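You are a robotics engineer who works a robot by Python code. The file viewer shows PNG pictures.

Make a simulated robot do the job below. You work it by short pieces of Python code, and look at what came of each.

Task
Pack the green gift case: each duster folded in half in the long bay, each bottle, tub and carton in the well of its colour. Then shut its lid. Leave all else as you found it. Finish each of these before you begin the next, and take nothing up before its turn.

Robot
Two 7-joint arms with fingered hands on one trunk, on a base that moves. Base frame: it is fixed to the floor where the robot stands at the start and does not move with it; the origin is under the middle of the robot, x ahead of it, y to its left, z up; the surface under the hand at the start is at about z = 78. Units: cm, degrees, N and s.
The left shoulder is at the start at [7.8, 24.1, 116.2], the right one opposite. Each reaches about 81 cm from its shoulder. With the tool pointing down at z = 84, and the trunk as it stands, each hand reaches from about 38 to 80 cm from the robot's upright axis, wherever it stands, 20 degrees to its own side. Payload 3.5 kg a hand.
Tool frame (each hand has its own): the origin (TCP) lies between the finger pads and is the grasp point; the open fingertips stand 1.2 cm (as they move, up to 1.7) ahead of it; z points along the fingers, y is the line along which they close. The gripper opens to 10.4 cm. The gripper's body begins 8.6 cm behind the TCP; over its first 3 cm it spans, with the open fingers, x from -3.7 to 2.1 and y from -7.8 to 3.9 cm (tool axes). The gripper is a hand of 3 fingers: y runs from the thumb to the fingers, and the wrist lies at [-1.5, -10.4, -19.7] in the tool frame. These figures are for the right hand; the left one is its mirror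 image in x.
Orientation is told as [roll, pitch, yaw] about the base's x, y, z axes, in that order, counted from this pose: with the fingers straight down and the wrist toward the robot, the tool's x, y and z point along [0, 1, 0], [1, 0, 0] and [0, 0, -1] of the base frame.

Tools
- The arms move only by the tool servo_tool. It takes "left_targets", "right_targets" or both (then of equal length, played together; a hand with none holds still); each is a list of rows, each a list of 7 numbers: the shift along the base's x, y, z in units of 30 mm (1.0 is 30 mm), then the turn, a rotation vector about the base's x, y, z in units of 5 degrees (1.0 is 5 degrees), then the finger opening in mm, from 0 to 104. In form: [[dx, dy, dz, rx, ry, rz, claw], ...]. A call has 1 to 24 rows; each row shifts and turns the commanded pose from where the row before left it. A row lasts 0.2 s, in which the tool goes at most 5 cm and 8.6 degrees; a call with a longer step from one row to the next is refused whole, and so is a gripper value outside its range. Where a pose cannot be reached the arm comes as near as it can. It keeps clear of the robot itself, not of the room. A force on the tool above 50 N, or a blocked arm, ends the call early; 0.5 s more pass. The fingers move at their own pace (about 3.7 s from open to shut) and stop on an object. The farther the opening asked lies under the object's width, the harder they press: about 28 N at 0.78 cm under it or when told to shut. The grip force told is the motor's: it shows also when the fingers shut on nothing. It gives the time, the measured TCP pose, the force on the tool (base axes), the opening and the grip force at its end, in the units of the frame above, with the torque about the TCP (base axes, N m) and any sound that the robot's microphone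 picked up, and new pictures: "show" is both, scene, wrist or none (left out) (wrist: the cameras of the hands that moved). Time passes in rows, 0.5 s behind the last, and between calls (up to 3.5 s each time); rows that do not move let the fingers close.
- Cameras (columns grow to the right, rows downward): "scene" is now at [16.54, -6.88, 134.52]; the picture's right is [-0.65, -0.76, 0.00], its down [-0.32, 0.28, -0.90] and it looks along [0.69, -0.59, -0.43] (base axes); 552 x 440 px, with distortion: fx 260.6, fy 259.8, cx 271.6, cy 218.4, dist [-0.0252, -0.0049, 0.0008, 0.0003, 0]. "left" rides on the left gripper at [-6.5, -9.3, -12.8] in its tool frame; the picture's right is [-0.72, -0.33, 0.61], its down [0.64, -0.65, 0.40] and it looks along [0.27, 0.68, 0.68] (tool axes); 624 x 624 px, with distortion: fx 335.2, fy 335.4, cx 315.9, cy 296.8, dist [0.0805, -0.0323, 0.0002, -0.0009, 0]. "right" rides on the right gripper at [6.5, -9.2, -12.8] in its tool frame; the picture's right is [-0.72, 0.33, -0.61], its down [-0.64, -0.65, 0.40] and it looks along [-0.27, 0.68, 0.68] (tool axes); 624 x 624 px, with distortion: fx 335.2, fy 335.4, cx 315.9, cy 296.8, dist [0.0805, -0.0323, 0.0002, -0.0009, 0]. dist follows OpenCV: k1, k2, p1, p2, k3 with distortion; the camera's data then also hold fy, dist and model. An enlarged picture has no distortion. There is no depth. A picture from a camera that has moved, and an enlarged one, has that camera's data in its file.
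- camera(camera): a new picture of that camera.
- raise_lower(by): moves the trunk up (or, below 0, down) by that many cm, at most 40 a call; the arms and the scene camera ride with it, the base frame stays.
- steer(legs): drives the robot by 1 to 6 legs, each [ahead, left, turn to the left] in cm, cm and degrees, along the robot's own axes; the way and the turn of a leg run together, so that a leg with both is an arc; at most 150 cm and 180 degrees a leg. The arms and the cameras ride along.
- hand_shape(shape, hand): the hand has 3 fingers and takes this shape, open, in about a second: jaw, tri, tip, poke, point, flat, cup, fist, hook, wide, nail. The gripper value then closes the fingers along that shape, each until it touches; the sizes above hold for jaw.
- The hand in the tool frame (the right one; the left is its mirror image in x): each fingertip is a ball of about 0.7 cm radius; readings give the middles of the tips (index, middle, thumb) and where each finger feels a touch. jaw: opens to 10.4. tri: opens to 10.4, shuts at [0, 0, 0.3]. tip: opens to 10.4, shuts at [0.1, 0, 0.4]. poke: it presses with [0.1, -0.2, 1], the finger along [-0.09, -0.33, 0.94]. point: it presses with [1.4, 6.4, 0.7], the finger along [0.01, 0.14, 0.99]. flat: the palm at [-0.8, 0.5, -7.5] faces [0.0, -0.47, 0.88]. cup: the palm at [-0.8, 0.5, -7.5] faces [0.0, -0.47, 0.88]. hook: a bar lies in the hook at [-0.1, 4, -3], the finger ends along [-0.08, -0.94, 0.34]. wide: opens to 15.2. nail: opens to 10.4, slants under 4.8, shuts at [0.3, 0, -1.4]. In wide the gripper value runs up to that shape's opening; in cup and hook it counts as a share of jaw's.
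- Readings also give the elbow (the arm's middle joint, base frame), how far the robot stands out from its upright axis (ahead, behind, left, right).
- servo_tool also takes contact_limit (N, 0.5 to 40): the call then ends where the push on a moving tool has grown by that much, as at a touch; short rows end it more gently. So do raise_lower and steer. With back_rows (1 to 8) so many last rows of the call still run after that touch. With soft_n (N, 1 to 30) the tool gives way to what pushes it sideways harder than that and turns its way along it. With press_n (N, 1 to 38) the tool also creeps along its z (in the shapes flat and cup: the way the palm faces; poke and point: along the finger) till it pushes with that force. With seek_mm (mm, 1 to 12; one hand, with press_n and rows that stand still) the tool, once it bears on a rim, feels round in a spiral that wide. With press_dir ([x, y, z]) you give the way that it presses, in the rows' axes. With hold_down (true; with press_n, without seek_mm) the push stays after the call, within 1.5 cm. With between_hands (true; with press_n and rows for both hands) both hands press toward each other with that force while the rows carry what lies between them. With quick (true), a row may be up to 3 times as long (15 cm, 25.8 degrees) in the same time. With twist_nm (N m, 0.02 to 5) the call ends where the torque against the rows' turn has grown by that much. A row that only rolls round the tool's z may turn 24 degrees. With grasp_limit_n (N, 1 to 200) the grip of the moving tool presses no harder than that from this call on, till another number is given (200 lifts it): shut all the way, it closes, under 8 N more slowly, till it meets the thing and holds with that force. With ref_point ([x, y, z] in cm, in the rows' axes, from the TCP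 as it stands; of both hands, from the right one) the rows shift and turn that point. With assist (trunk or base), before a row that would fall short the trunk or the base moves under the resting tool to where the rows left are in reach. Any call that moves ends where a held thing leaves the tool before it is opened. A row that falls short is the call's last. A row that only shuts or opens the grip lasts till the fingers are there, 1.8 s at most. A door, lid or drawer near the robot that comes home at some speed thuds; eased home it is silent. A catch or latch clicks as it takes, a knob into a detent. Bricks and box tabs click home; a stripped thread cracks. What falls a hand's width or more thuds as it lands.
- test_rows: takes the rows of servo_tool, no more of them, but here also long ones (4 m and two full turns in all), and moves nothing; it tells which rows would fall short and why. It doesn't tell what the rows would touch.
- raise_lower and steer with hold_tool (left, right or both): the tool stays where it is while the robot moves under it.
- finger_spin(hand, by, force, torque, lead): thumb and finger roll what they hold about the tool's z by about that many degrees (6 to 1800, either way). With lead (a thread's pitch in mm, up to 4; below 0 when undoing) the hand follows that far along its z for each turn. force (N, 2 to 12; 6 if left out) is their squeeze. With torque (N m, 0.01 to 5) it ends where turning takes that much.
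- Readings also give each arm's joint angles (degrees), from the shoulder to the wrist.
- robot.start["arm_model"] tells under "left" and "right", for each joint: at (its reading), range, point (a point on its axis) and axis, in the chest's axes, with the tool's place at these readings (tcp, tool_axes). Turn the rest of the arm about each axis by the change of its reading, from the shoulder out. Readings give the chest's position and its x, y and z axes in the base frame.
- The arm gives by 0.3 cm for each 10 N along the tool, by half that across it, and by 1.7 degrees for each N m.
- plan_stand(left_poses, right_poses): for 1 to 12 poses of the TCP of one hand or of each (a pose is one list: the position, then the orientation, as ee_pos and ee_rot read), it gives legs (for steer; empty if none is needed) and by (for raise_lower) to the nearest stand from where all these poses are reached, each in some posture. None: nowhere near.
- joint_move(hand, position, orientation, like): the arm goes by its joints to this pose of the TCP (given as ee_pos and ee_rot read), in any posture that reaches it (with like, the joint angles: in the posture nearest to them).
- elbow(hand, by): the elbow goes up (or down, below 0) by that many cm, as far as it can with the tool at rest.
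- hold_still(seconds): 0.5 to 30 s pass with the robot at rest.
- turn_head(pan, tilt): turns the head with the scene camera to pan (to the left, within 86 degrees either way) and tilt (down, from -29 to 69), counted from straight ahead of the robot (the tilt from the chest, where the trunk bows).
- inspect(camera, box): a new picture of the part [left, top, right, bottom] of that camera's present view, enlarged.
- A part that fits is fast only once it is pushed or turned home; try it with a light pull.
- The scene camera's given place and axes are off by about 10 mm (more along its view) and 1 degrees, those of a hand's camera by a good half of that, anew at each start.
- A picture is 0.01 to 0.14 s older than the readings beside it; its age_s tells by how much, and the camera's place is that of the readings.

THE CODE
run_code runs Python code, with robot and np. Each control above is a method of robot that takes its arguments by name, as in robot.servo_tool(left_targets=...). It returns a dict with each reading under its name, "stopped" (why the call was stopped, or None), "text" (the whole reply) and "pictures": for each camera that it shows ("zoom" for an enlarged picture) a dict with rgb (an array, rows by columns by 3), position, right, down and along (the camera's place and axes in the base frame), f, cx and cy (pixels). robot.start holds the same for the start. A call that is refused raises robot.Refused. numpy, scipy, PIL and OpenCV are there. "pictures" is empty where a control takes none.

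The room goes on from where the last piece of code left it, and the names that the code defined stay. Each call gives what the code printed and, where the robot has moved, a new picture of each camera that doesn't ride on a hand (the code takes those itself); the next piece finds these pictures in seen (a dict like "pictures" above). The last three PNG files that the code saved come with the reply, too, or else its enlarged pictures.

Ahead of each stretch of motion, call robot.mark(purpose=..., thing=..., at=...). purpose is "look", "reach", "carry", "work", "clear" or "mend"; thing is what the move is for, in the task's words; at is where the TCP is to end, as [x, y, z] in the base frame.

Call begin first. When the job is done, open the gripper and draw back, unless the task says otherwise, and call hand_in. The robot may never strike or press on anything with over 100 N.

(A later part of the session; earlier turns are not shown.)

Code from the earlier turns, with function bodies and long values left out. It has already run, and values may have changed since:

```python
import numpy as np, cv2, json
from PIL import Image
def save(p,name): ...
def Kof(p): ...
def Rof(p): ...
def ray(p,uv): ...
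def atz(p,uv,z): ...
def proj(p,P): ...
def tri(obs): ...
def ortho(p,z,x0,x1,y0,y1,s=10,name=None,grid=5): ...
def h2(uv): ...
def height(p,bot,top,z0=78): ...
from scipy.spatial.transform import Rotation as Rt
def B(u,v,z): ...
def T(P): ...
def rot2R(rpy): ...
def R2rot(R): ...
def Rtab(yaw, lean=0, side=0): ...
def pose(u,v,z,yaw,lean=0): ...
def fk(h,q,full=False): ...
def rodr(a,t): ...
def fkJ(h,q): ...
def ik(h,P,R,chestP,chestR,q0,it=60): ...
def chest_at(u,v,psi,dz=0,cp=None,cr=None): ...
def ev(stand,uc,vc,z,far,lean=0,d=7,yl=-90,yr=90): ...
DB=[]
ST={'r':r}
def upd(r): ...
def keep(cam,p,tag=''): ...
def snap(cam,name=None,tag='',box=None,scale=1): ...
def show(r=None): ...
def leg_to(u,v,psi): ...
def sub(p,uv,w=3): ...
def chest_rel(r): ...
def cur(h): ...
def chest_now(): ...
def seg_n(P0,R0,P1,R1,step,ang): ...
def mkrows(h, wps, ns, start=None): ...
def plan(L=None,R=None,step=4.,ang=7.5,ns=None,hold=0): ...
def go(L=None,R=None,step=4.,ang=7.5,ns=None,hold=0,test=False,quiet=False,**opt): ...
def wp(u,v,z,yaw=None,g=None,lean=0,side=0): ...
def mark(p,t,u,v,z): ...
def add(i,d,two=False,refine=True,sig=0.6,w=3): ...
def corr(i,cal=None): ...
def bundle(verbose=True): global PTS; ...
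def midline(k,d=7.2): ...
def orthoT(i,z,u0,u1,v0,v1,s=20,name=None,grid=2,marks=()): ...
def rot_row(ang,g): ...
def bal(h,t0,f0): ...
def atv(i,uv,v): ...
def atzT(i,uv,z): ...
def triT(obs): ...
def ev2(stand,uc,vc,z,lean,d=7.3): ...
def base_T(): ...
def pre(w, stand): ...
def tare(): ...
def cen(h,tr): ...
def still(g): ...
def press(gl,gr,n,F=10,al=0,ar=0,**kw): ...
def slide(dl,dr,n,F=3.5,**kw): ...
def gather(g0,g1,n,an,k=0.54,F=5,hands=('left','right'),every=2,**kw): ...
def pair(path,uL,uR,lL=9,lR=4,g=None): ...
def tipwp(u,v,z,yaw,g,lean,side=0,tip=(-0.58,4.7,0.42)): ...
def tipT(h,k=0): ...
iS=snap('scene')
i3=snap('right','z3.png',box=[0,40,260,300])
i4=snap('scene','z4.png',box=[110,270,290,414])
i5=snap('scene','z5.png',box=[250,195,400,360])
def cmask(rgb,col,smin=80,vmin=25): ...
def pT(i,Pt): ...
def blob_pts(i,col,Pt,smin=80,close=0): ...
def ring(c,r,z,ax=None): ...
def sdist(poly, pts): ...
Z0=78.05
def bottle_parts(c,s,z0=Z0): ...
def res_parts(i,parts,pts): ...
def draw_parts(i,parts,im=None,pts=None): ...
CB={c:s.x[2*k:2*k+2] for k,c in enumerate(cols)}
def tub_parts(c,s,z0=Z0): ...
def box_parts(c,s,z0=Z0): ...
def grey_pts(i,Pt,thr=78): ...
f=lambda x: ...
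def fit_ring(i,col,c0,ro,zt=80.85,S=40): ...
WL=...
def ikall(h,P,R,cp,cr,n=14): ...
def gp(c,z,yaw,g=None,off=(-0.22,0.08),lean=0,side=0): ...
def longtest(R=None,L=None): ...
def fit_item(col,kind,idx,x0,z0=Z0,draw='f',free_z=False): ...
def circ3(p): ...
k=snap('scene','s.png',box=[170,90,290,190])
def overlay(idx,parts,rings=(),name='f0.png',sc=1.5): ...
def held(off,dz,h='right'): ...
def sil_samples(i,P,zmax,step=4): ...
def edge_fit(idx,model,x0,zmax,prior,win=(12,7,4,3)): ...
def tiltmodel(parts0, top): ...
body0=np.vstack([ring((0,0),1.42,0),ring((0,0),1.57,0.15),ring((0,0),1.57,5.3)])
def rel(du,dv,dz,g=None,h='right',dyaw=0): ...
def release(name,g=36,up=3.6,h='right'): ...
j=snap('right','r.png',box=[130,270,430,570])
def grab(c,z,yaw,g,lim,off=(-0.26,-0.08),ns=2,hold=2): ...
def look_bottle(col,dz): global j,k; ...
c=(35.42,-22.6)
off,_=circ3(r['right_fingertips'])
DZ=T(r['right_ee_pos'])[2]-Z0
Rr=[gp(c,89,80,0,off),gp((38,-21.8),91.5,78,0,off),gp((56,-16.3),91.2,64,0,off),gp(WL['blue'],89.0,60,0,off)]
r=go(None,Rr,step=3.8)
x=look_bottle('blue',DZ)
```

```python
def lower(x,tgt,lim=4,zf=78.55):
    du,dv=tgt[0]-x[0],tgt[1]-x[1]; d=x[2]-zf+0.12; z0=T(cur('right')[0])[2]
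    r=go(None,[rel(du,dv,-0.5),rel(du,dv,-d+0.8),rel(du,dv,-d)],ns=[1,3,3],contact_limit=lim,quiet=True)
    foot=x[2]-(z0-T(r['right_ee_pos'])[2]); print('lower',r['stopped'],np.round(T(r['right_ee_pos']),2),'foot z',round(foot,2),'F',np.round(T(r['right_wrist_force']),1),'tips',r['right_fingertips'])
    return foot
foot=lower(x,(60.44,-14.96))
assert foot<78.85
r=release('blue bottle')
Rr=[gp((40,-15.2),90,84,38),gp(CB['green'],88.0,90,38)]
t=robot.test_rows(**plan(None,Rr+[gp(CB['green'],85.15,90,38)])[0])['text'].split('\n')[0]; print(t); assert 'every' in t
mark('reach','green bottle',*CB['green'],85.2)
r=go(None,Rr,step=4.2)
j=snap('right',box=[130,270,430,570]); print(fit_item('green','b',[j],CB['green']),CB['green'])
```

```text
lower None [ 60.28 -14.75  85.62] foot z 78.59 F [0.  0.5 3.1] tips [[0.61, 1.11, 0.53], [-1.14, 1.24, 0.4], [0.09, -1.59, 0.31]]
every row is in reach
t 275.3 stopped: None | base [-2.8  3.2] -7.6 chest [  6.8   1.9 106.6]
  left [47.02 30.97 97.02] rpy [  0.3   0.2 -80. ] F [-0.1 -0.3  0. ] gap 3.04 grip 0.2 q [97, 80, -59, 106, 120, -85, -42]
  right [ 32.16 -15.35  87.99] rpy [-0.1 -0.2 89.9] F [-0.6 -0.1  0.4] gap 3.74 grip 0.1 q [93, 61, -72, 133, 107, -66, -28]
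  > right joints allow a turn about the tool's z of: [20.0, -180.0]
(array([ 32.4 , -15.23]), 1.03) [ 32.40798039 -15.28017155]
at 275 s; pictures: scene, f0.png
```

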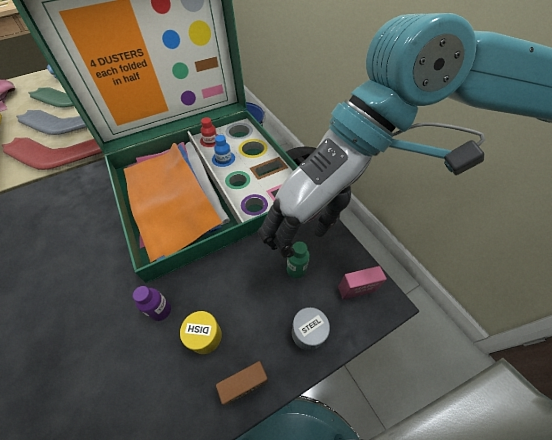

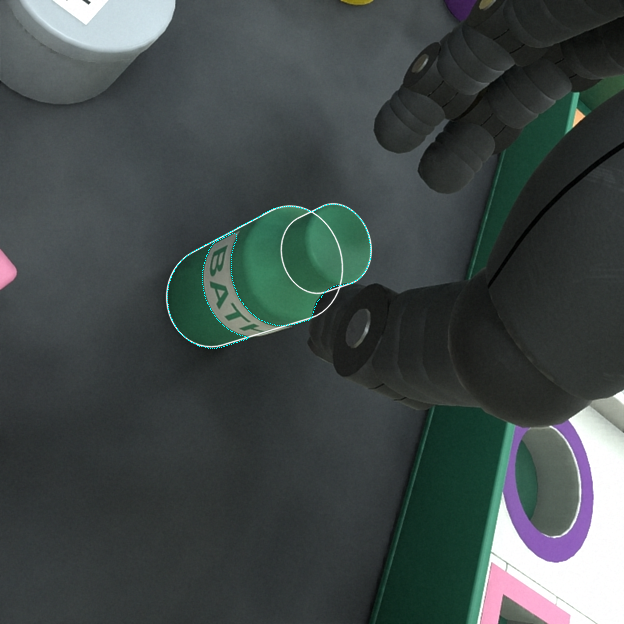

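```python
iG1=snap('right',box=[0,130,260,390]); iG2=snap('right',box=[0,300,240,540]); iG0=snap('right')
c=(32.4,-15.25)
r=grab(c,85.15,90,36,10)
assert len(r.get('right_touch') or [])>=3
off,_=circ3(r['right_fingertips']); DZ=T(r['right_ee_pos'])[2]-Z0
mark('carry','green bottle',*WL['green'],85.7)
Rr=[gp(c,89,90,0,off),gp((35.5,-15.2),91.4,88,0,off),gp((49,-14.9),91.2,78,0,off),gp(WL['green'],89.0,75,0,off)]
r=go(None,Rr,step=3.8)
x=look_bottle('green',DZ)
Image.fromarray(np.hstack([DB[i]['p']['rgb'] for i in(iG0,iG1,iG2)])).save('g.png')
```

```text
grab None [ 32.13 -15.17  85.14] gap 1.36 grip 7.7 tips [[0.59, 1.18, 0.37], [-1.04, 1.35, 0.39], [0.01, -1.57, 0.27]] touch [[0.36, 0.85, 0.41], [-0.8, 0.86, 0.38], [-0.11, -1.05, 0.28]] F [-0.2  0.9  1. ]
t 280.7 stopped: None | base [-2.8  3.2] -7.6 chest [  6.8   1.9 106.6]
  left [47.   30.95 97.04] rpy [  0.4   0.2 -80. ] F [ 0.  -0.4  0.5] gap 3.04 grip 0.0 q [96, 80, -59, 106, 120, -85, -42]
  right [ 52.91 -14.77  89.02] rpy [-0.1  0.1 75.2] F [-1.1  0.9  0.8] gap 1.36 grip 10.0 q [98, 36, -74, 86, 104, -71, -36]
  > right_touch: [[0.35, 0.84, 0.43], [-0.86, 0.79, 0.38], [-0.13, -0.95, 0.32]]
  > right joints allow a turn about the tool's z of: [220.0, -70.0]
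pred [ 53.3  -14.93  81.93] fit [ 53.15 -15.07  82.02] 0.51 well (53.24, -14.85) [(array([ 53.29, -14.9 ,   2.46]), 645), (array([ 53.19, -14.86,   2.46]), 551)]
at 281 s; pictures: scene, f0.png, g.png
```

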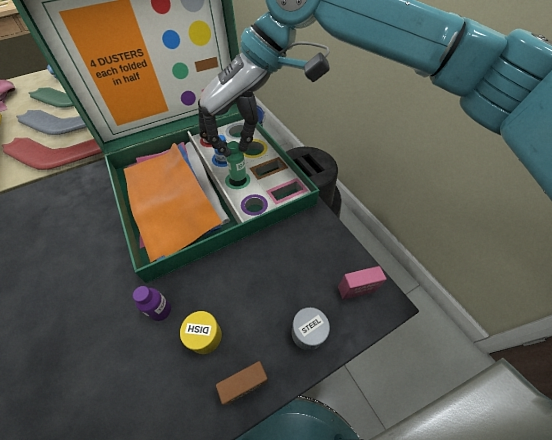

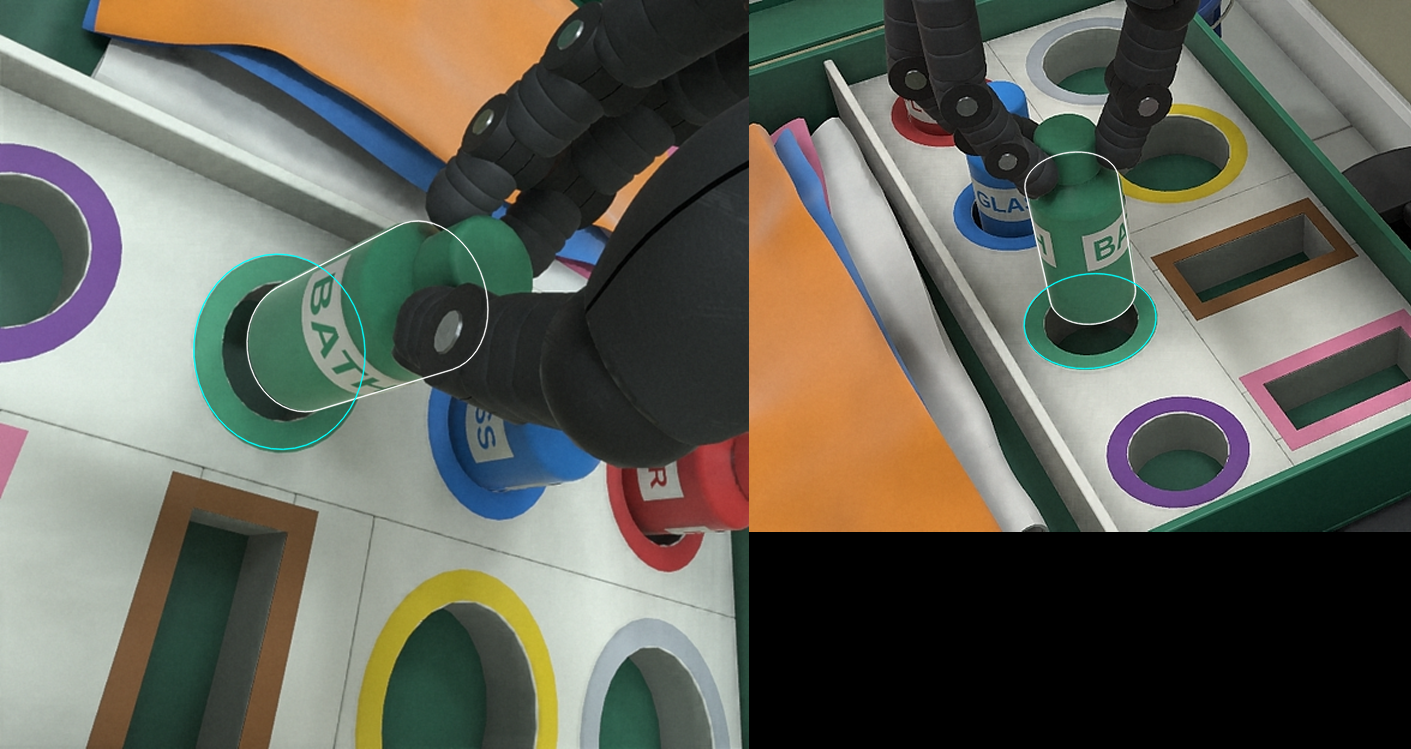

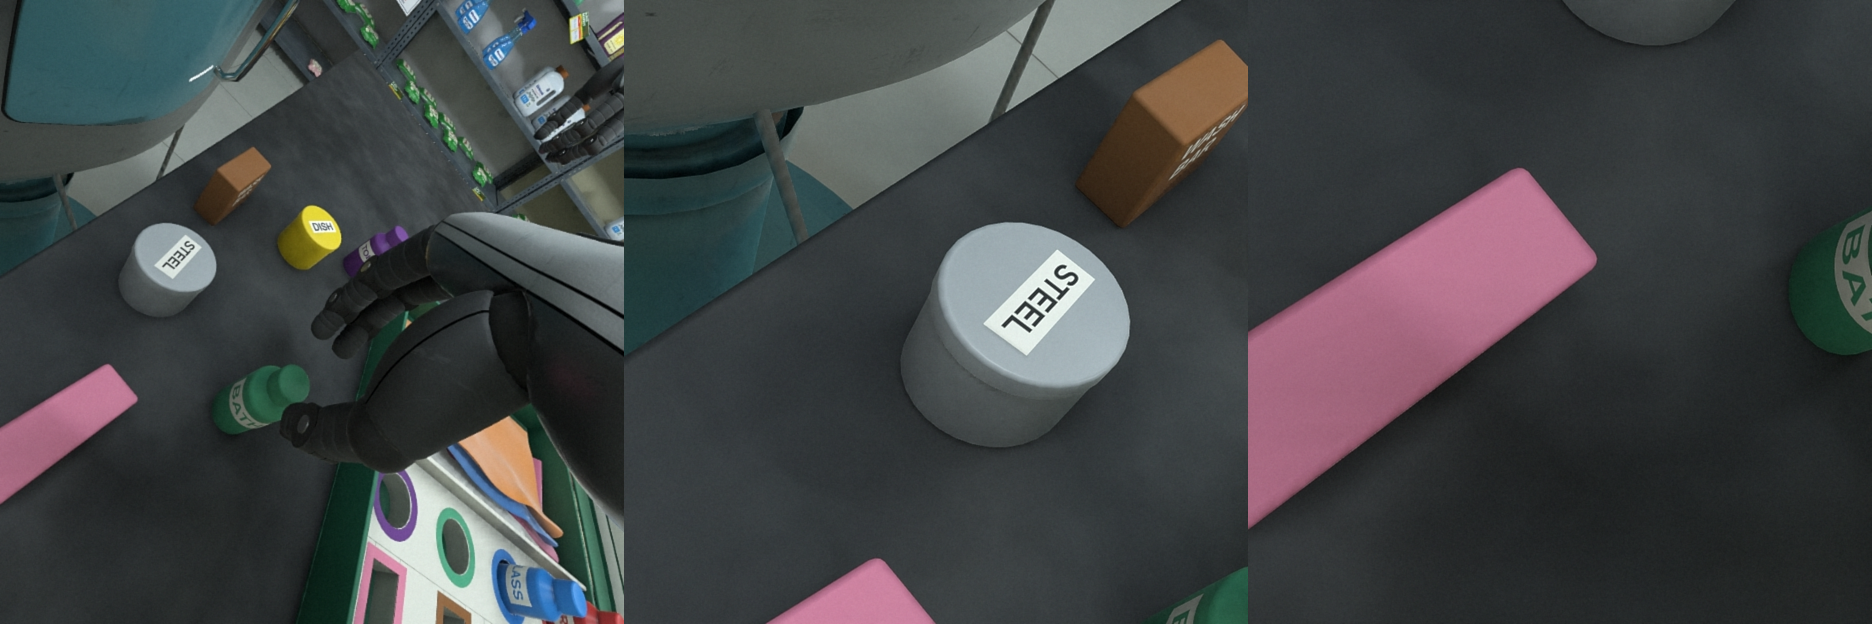

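```python
foot=lower(x,(53.22,-14.89),zf=78.62)
assert foot<78.95
r=release('green bottle')
Rr=[gp((40.5,1.5),89.8,75,38),gp(CB['purple'],88.0,75,38)]
t=robot.test_rows(**plan(None,Rr+[gp(CB['purple'],85.15,75,38)])[0])['text'].split('\n')[0]; print(t); assert 'every' in t
mark('reach','purple bottle',*CB['purple'],85.2)
r=go(None,Rr,step=4.2)
j=snap('right',box=[130,270,430,570]); print(fit_item('purple','b',[j],CB['purple']),CB['purple'])
```

```text
lower None [ 53.01 -14.51  85.59] foot z 78.59 F [-0.6  0.3  2.4] tips [[0.63, 1.16, 0.4], [-1.22, 1.32, 0.41], [0.01, -1.57, 0.27]]
every row is in reach
t 286.5 stopped: None | base [-2.8  3.2] -7.6 chest [  6.8   1.9 106.5]
  left [47.02 30.96 97.03] rpy [  0.4   0.2 -80. ] F [-0.4 -0.8  0.1] gap 3.04 grip 0.0 q [97, 80, -59, 106, 120, -85, -42]
  right [36.59  6.05 88.01] rpy [-0.1  0.2 75.1] F [-0.2  0.6  0.9] gap 3.71 grip 0.0 q [102, 17, -83, 118, 78, -62, 21]
  > right joints allow a turn about the tool's z of: [150.0, -160.0]
(array([37.03,  6.15]), 1.44) [36.87817011  6.06626213]
at 286 s; pictures: scene, f0.png
```

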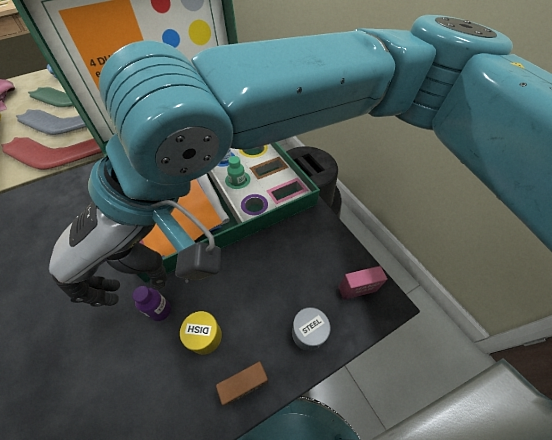

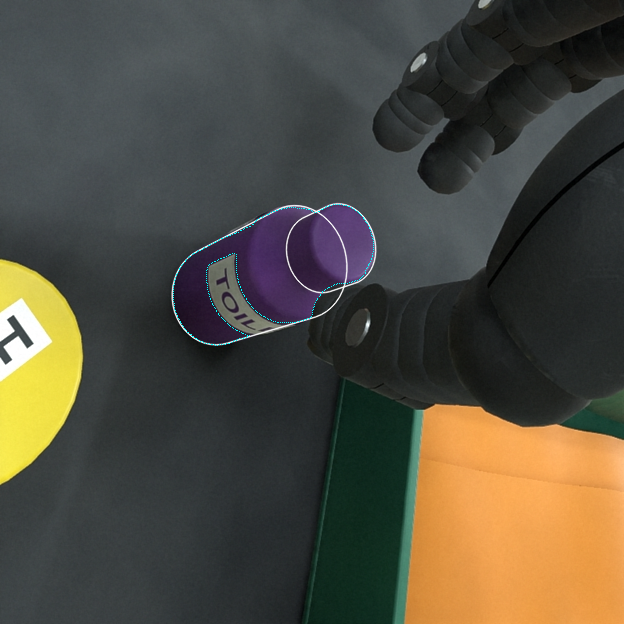

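```python
c=(36.97,6.12)
r=grab(c,85.15,75,36,10)
assert len(r.get('right_touch') or [])>=3
off,_=circ3(r['right_fingertips']); DZ=T(r['right_ee_pos'])[2]-Z0
mark('carry','purple bottle',*WL['purple'],85.7)
Rr=[gp(c,89,75,0,off),gp((38.2,3.3),91.4,75,0,off),gp((45.6,-13.5),91.2,75,0,off),gp(WL['purple'],89.0,75,0,off)]
r=go(None,Rr,step=3.8)
x=look_bottle('purple',DZ)
```

```text
grab None [36.75  6.24 85.12] gap 1.29 grip 10.3 tips [[0.61, 1.2, 0.43], [-1.05, 1.27, 0.43], [0.01, -1.45, 0.31]] touch [[0.39, 0.79, 0.38], [-0.79, 0.8, 0.36], [0.02, -1.08, 0.31]] F [-0.4  0.5  1.1]
t 292.0 stopped: None | base [-2.8  3.2] -7.6 chest [  6.8   1.9 106.6]
  left [47.02 30.97 97.02] rpy [  0.4   0.2 -80. ] F [-0.3 -0.4  0.1] gap 3.04 grip 0.2 q [96, 80, -59, 106, 120, -84, -42]
  right [ 45.83 -14.63  89.02] rpy [ 0.1 -0.2 74.9] F [-0.4  0.9  0.3] gap 1.29 grip 9.8 q [97, 46, -74, 107, 102, -67, -25]
  > right_touch: [[0.37, 0.8, 0.43], [-0.79, 0.9, 0.45], [0.05, -0.99, 0.25]]
  > right joints allow a turn about the tool's z of: [180.0, -150.0]
pred [ 46.04 -14.63  81.95] fit [ 46.05 -14.8   82.07] 0.92 well (46.07, -14.8) [(array([ 46.1 , -14.83,   2.44]), 615), (array([ 46.02, -14.79,   2.45]), 660)]
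at 292 s; pictures: scene, f0.png
```

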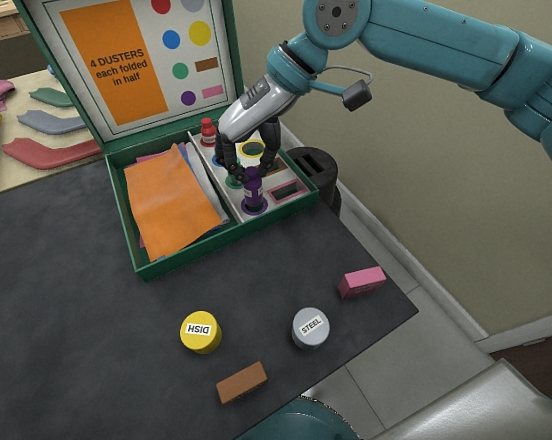

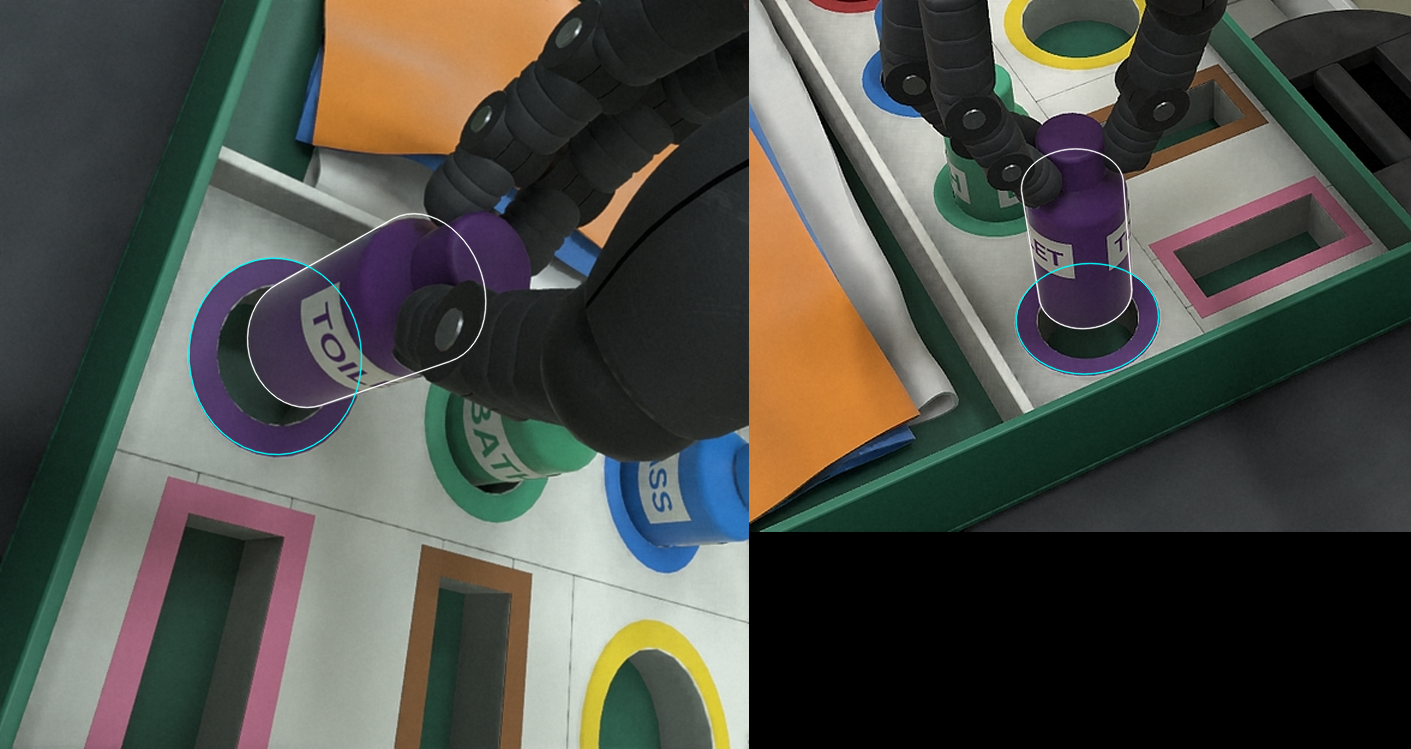

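```python
foot=lower(x,(46.06,-14.81),zf=78.66)
assert foot<79.0
r=release('purple bottle'); show()
iW=snap('right')
# edge fits of tubs and cartons in earlier pictures
tub0=lambda s:np.vstack([ring((0,0),s[0]-.12,0),ring((0,0),s[0],.12),ring((0,0),s[1],s[2]-.8),ring((0,0),s[1],s[2]-.12),ring((0,0),s[1]-.12,s[2])])
m=lambda x:tub0(x[2:])+[x[0],x[1],Z0]
xg,e=edge_fit([i5,iG1],m,[23.26,-11.3,2.28,2.37,4.45],99,np.array([1,1,.3,.3,.3])); print('grey',np.round(xg,2),e)
overlay([i5,iG1],[m(xg)],name='f0.png',sc=1.3)
xy,e=edge_fit([i3,i4,iG0],m,[30.04,1.58,2.28,2.37,4.45],99,np.array([1,1,.3,.3,.3]),win=(5,3,3)); print('yellow',np.round(xy,2),e)
def tt(R,L=None):
    kw,_=plan(L,R,ns=[1]*len(R)); return robot.test_rows(**kw)['text'].split('\n')[0]
for yp in (80,90,100):
    print('yellow',yp,tt([gp(xy,86,yp,62),gp(xy,82.3,yp,62),gp(xy,88.5,yp,62),gp((42,-20),88.5,70,62),gp(WL['yellow'],86,45,62),gp(WL['yellow'],82.9,45,62)]))
for yp in (105,120,135,150):
    print('grey',yp,tt([gp((34,-14),88,(75+yp)/2,62),gp(xg,86,yp,62),gp(xg,82.3,yp,62),gp(xg,88.5,yp,62),gp((42,-22),88.5,85,62),gp(WL['grey'],86,45,62),gp(WL['grey'],82.9,45,62)]))
```

```text
lower None [ 45.86 -14.59  85.58] foot z 78.63 F [-0.4  0.4  2.4] tips [[0.74, 1.18, 0.39], [-1.05, 1.27, 0.43], [0.01, -1.45, 0.31]]
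t 296.2 stopped: None | base [-2.8  3.2] -7.6 chest [  6.8   1.9 106.6]
  left [47.02 30.97 97.02] rpy [  0.4   0.2 -80. ] F [-0.3 -0.4  0.3] gap 3.04 grip 0.0 q [97, 80, -59, 106, 120, -85, -42]
  right [ 45.86 -14.63  89.1 ] rpy [ 0.1 -0.2 74.9] F [-0.6  0.5  0.5] gap 3.43 grip 0.1 q [97, 46, -74, 107, 102, -67, -25]
  > right joints allow a turn about the tool's z of: [180.0, -150.0]
grey [ 23.26 -11.28   2.26   2.37   4.53] 0.05305804544042782
yellow [30.04  1.59  2.22  2.38  4.47] 0.3794475783308194
yellow 80 every row is in reach
yellow 90 every row is in reach
yellow 100 every row is in reach
grey 105 right hand would fall short: row 2, 3, 4 (row 2: joint 4 at its end (1 is at the shoulder); short by 2.6 cm and 3.0 degrees; another posture of the arm reaches the last pose; with assist the robot looks for a place from which the rows are in reach)
grey 120 every row is in reach
grey 135 every row is in reach
grey 150 every row is in reach
at 296 s; pictures: scene, f0.png
```

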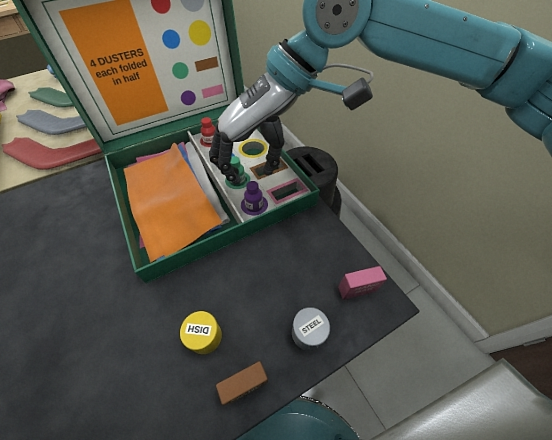

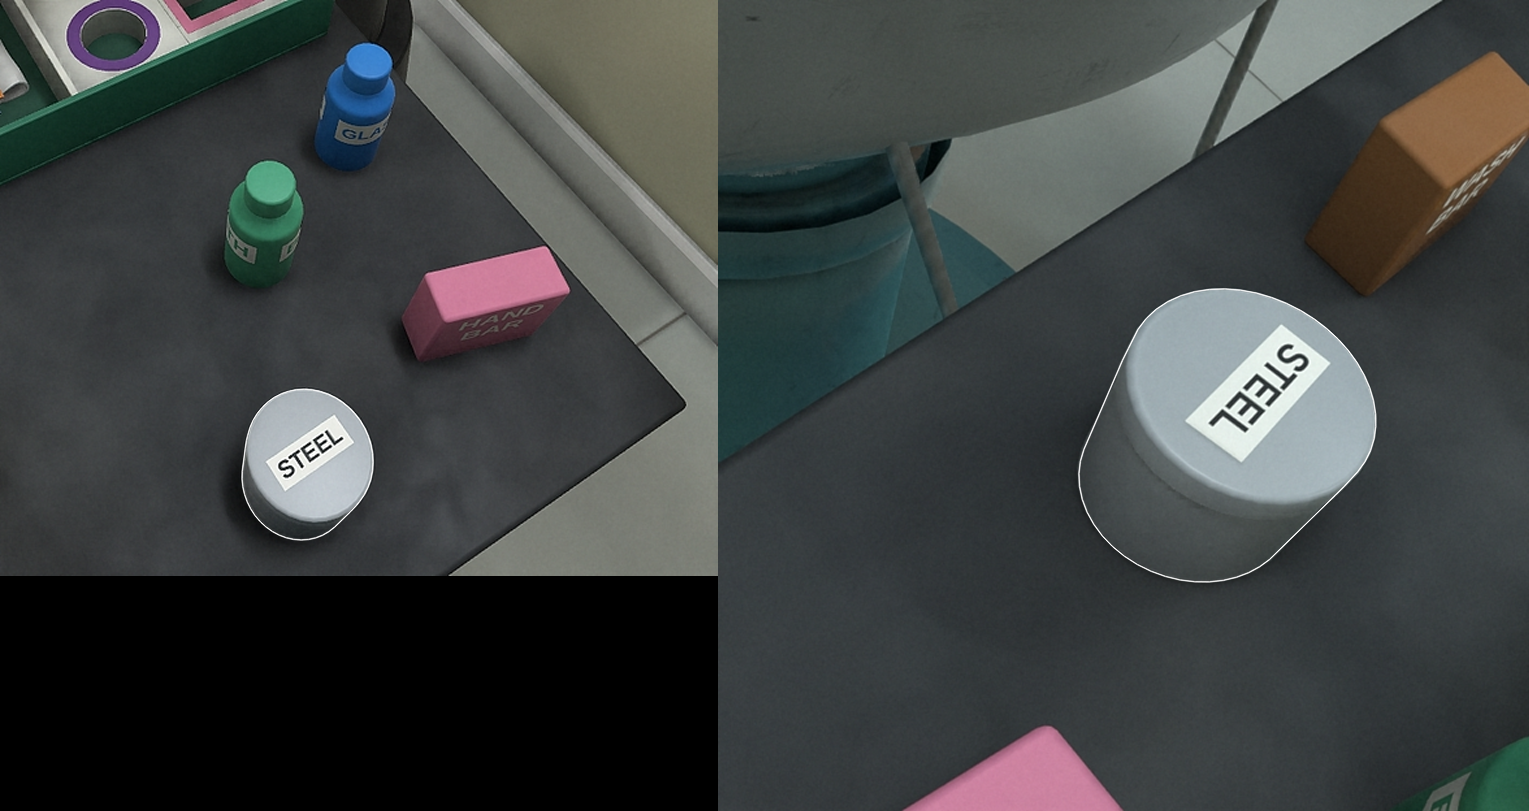

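```python
TS=np.array([2.25,2.37,3.7,4.5]); CB['grey']=xg[:2]; CB['yellow']=xy[:2]
mark('reach','yellow tub',*CB['yellow'],82.45)
r=go(None,[gp((34,-2.5),88.3,83,64),gp(CB['yellow'],85.0,85,64)],step=4.)
j=snap('right',box=[130,270,430,570]); print(fit_item('yellow','t',[j],CB['yellow']),CB['yellow'],r['right_fingertips'])
```

```text
t 298.1 stopped: None | base [-2.8  3.2] -7.6 chest [  6.8   1.9 106.6]
  left [47.05 30.95 97.06] rpy [  0.4   0.2 -80. ] F [-0.3 -1.   0.7] gap 3.04 grip 0.0 q [96, 80, -59, 106, 120, -85, -42]
  right [29.82  1.49 85.02] rpy [-0.1  0.3 84.7] F [-0.3  0.5  1.1] gap 6.44 grip 0.0 q [96, 27, -84, 134, 75, -61, 16]
  > right joints allow a turn about the tool's z of: [10.0, -200.0]
(array([30.17,  1.66]), 1.09) [30.04311661  1.58503171] [[0.63, 3.77, 0.46], [-1.14, 3.86, 0.4], [-0.06, -4.09, 0.27]]
at 298 s; pictures: scene, f0.png
```

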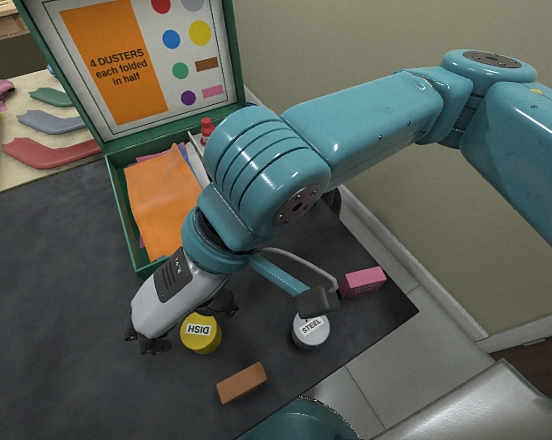

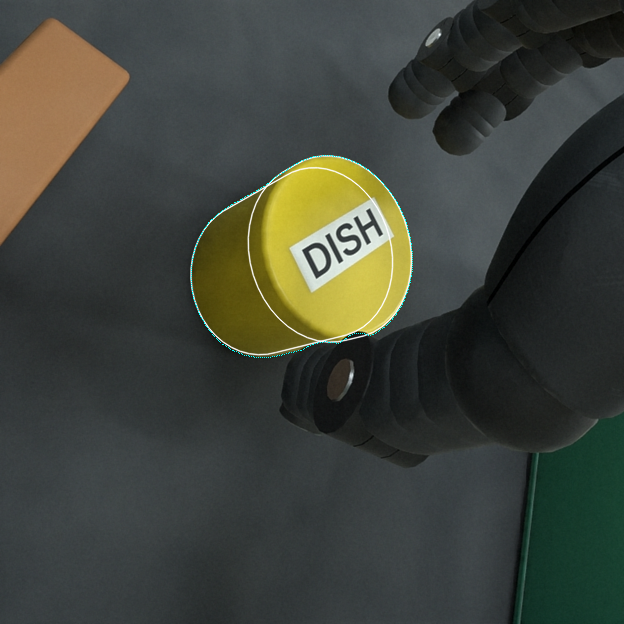

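```python
c=(30.11,1.63)
iB=snap('right',box=[0,180,260,440])
r=grab(c,82.4,85,62,10,off=(-0.15,-0.1))
assert len(r.get('right_touch') or [])>=3
off,_=circ3(r['right_fingertips']); print(off,_); off=(off+np.array([-0.15,-0.1]))/2; DZ=T(r['right_ee_pos'])[2]-Z0
mark('carry','yellow tub',*WL['yellow'],82.9)
Rr=[gp(c,86,85,0,off),gp((32,-2.5),88.6,82,0,off),gp((40,-19),88.6,66,0,off),gp((45,-21.9),88.6,59,0,off),gp((57,-21.9),87.8,47,0,off),gp(WL['yellow'],86.2,45,0,off)]
r=go(None,Rr,step=3.8)
tubb=np.vstack([ring((0,0),2.13,0),ring((0,0),2.25,.12),ring((0,0),2.25,3.7)])
def look_tub(col,dz,off):
    global j,k
    b=held(off,dz)
    j=snap('right',box=[130,270,430,570]); pc=proj(corr(iS),B(*WL[col],82))[0]; k=snap('scene',box=[int(pc[0]-48),int(pc[1]-45),int(pc[0]+48),int(pc[1]+35)])
    m=tiltmodel(tubb,held(off,-5)); x,e=edge_fit([j,k],m,b,b[2]+2.8,np.array([.5,.5,.1]),win=(9,6,4,3))
    print('pred',np.round(b,2),'fit',np.round(x,2),round(e,2),'well',WL[col],[fit_ring(i,col,np.array(WL[col]),3.2) for i in(j,k)] if col!='grey' else '')
    overlay([j,k],[m(x)],[ring(WL[col],3.2,80.85),ring(WL[col],2.47,80.85)],sc=1.4); return x
x=look_tub('yellow',DZ,off)
```

```text
grab None [29.93  1.76 82.42] gap 3.82 grip 10.1 tips [[0.6, 2.49, 0.3], [-1.24, 2.5, 0.33], [-0.07, -2.98, 0.32]] touch [[0.39, 2.12, 0.38], [-1.03, 2.12, 0.46], [-0.03, -2.31, 0.39]] F [-0.9  0.8  1.2]
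[-0.33449223 -0.17157042] 2.820856755932915
t 304.5 stopped: None | base [-2.8  3.2] -7.6 chest [  6.9   1.9 106.5]
  left [47.03 30.97 97.02] rpy [  0.4   0.2 -80. ] F [-0.1 -0.3  0.1] gap 3.04 grip 0.0 q [97, 80, -59, 106, 120, -85, -42]
  right [ 60.31 -21.63  86.09] rpy [-0.1  0.2 44.8] F [-0.9  1.1 -0.3] gap 3.78 grip 9.6 q [98, 38, -77, 77, 92, -61, -16]
  > right_touch: [[0.4, 2.08, 0.46], [-1.01, 2.15, 0.47], [-0.07, -2.4, 0.44]]
  > right joints allow a turn about the tool's z of: [150.0, -50.0]
pred [ 60.38 -21.92  81.72] fit [ 60.28 -21.95  81.89] 0.56 well (60.35, -21.9) [(array([ 60.43, -21.97,   3.17]), 585), (array([ 60.34, -21.91,   3.19]), 604)]
at 304 s; pictures: scene, f0.png
```

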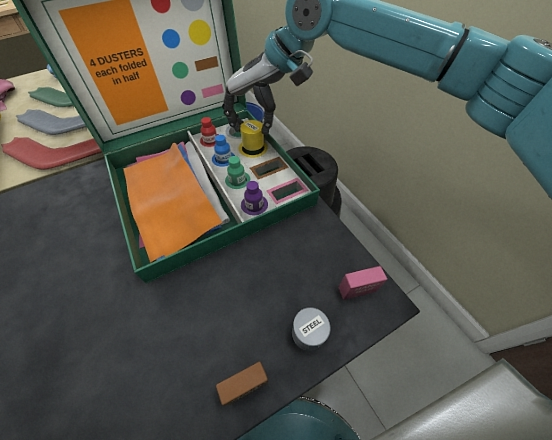

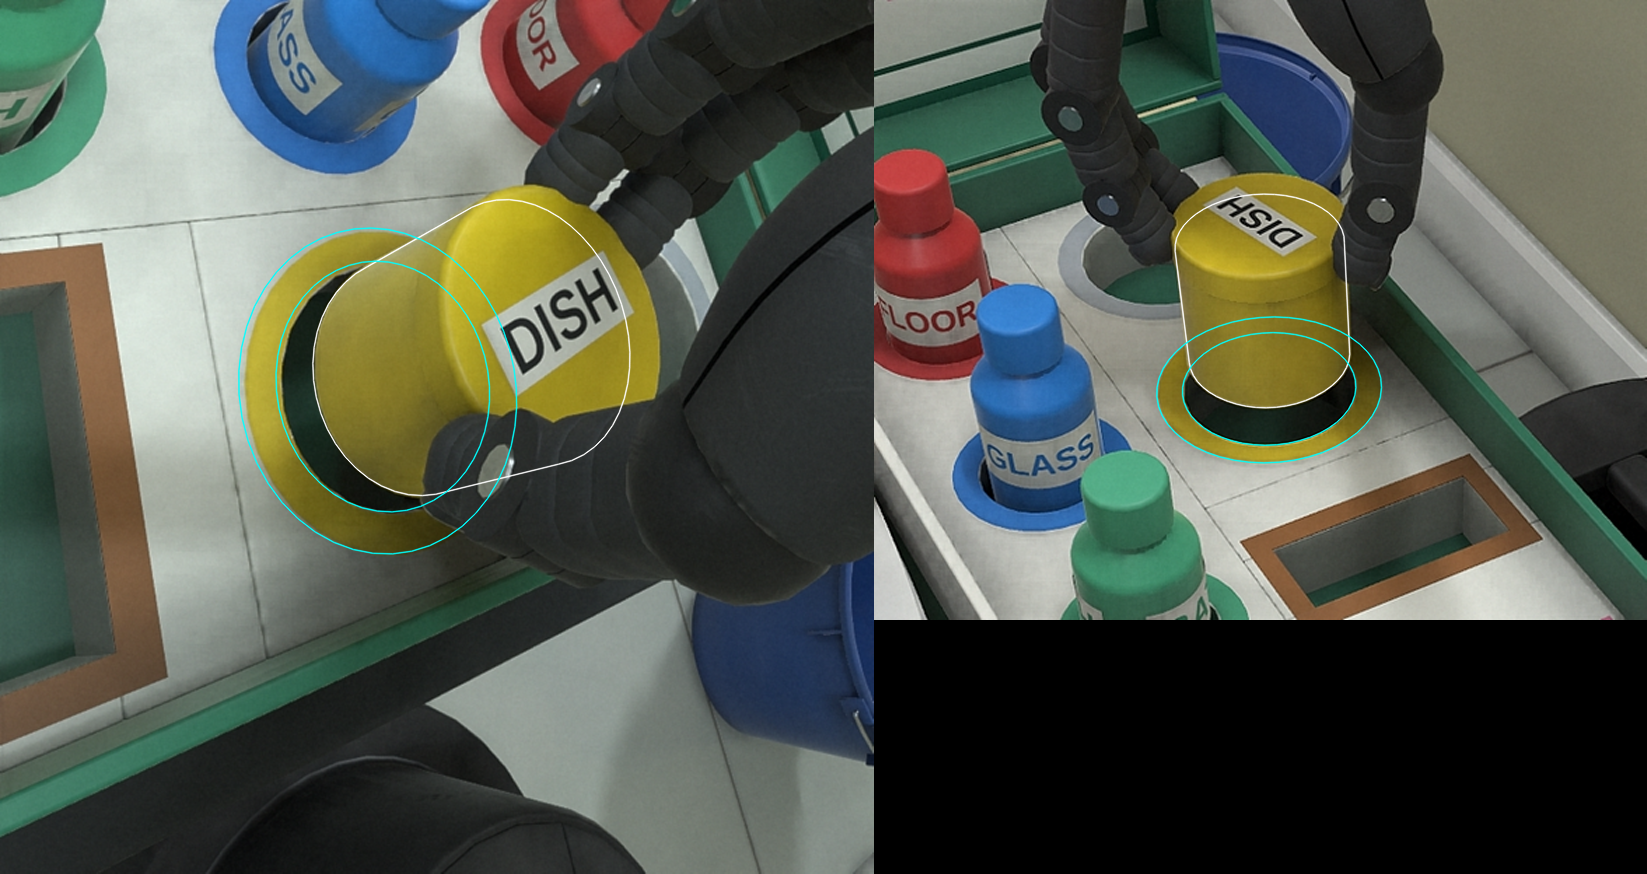

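```python
foot=lower(np.array([60.32,-21.95,81.76]),(60.38,-21.94),zf=78.57)
assert foot<78.9
r=release('yellow tub',g=55,up=3.4)
Rr=[gp((44,-22),87.5,72,62),gp((27,-13.5),86.8,116,64),gp(CB['grey'],85.0,122,64)]
t=tt(Rr+[gp(CB['grey'],82.4,122,62)]); print(t); assert 'every' in t
mark('reach','grey tub',*CB['grey'],82.45)
r=go(None,Rr,step=4.2)
j=snap('right',box=[130,270,430,570]); m=lambda x:tub0([2.25,2.37,4.5])+[x[0],x[1],Z0]
xg,e=edge_fit([j],m,CB['grey'],99,np.array([1,1])); print(xg,e); overlay([j],[m(xg)],sc=1.2)
```

```text
lower None [ 60.35 -21.64  82.92] foot z 78.59 F [-1.1  0.6  2.4] tips [[0.6, 2.49, 0.3], [-1.08, 2.54, 0.4], [-0.1, -2.93, 0.33]]
every row is in reach
t 311.4 stopped: None | base [-2.8  3.2] -7.6 chest [  6.8   1.9 106.6]
  left [47.01 30.95 97.03] rpy [  0.4   0.2 -80. ] F [-0.2 -0.9  0.1] gap 3.04 grip 0.1 q [97, 80, -59, 106, 120, -85, -42]
  right [ 23.09 -11.54  85.1 ] rpy [ 0.000e+00 -1.000e-01  1.221e+02] F [-0.1  0.7  0.5] gap 6.36 grip 0.1 q [89, 51, -76, 142, 109, -71, -43]
  > right joints allow a turn about the tool's z of: [0.0, -130.0]
[ 23.31621123 -11.21958046] 0.4117683791653039
at 311 s; pictures: scene, f0.png
```

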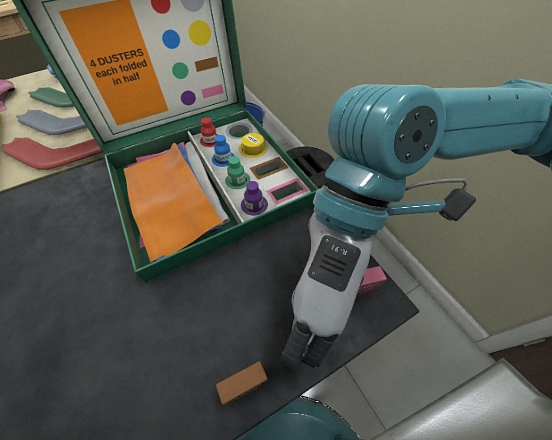

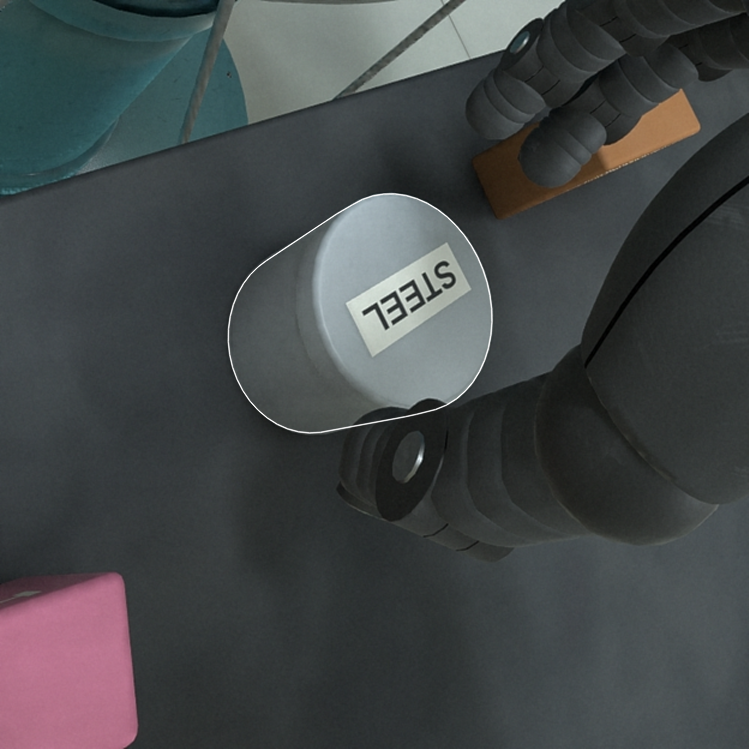

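```python
c=(23.29,-11.25)
iP=snap('right')
r=grab(c,82.45,122,62,10,off=(-0.2,-0.12))
assert len(r.get('right_touch') or [])>=3
off,_=circ3(r['right_fingertips']); print(off,_); off=(off+np.array([-0.2,-0.12]))/2; DZ=T(r['right_ee_pos'])[2]-Z0
def path(y): return [gp(c,86,122,0,off),gp((27,-12.5),88.9,117,0,off),gp((40,-20.3),88.9,88,0,off),gp((45,-21.9),88.9,80,0,off),gp((65.6,-21.9),88.6,y+3,0,off),gp(WL['grey'],86.6,y,0,off)]
for y in(52,48,45):
    t=tt(path(y)+[gp(WL['grey'],82.9,y,0,off)]); print(y,t)
    if 'every' in t: break
assert 'every' in t
mark('carry','grey tub',*WL['grey'],82.9)
r=go(None,path(y),step=3.8)
x=look_tub('grey',DZ,off)
Image.fromarray(np.hstack([orthoT(i,82.6,62,76,-29,-15,s=40,grid=1) for i in(223,j,k)])).save('o.png')
```

```text
grab None [ 23.06 -11.25  82.42] gap 4.02 grip 10.2 tips [[0.58, 2.6, 0.42], [-1.17, 2.6, 0.26], [-0.02, -2.94, 0.34]] touch [[0.55, 2.08, 0.42], [-0.97, 2.08, 0.38], [0.03, -2.4, 0.26]] F [-0.8  0.4  1. ]
[-0.295      -0.10772563] 2.845593628215135
52 every row is in reach
t 317.8 stopped: None | base [-2.8  3.2] -7.6 chest [  6.8   1.9 106.6]
  left [47.   30.95 97.05] rpy [  0.4   0.2 -80. ] F [-0.3 -0.5 -0.1] gap 3.04 grip 0.1 q [97, 80, -59, 106, 120, -85, -42]
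  right [ 67.44 -21.72  86.61] rpy [ 0.1  0.4 52.2] F [-0.9  0.7 -0.1] gap 3.86 grip 9.4 q [101, 15, -73, 31, 101, -70, -49]
  > right_touch: [[0.55, 2.15, 0.45], [-0.88, 2.03, 0.46], [-0.09, -2.37, 0.42]]
  > right joints allow a turn about the tool's z of: [120.0, 0.0]
pred [ 67.55 -21.98  82.24] fit [ 67.49 -22.06  82.38] 0.54 well (67.53, -21.95)
at 318 s; pictures: scene, f0.png, o.png
```

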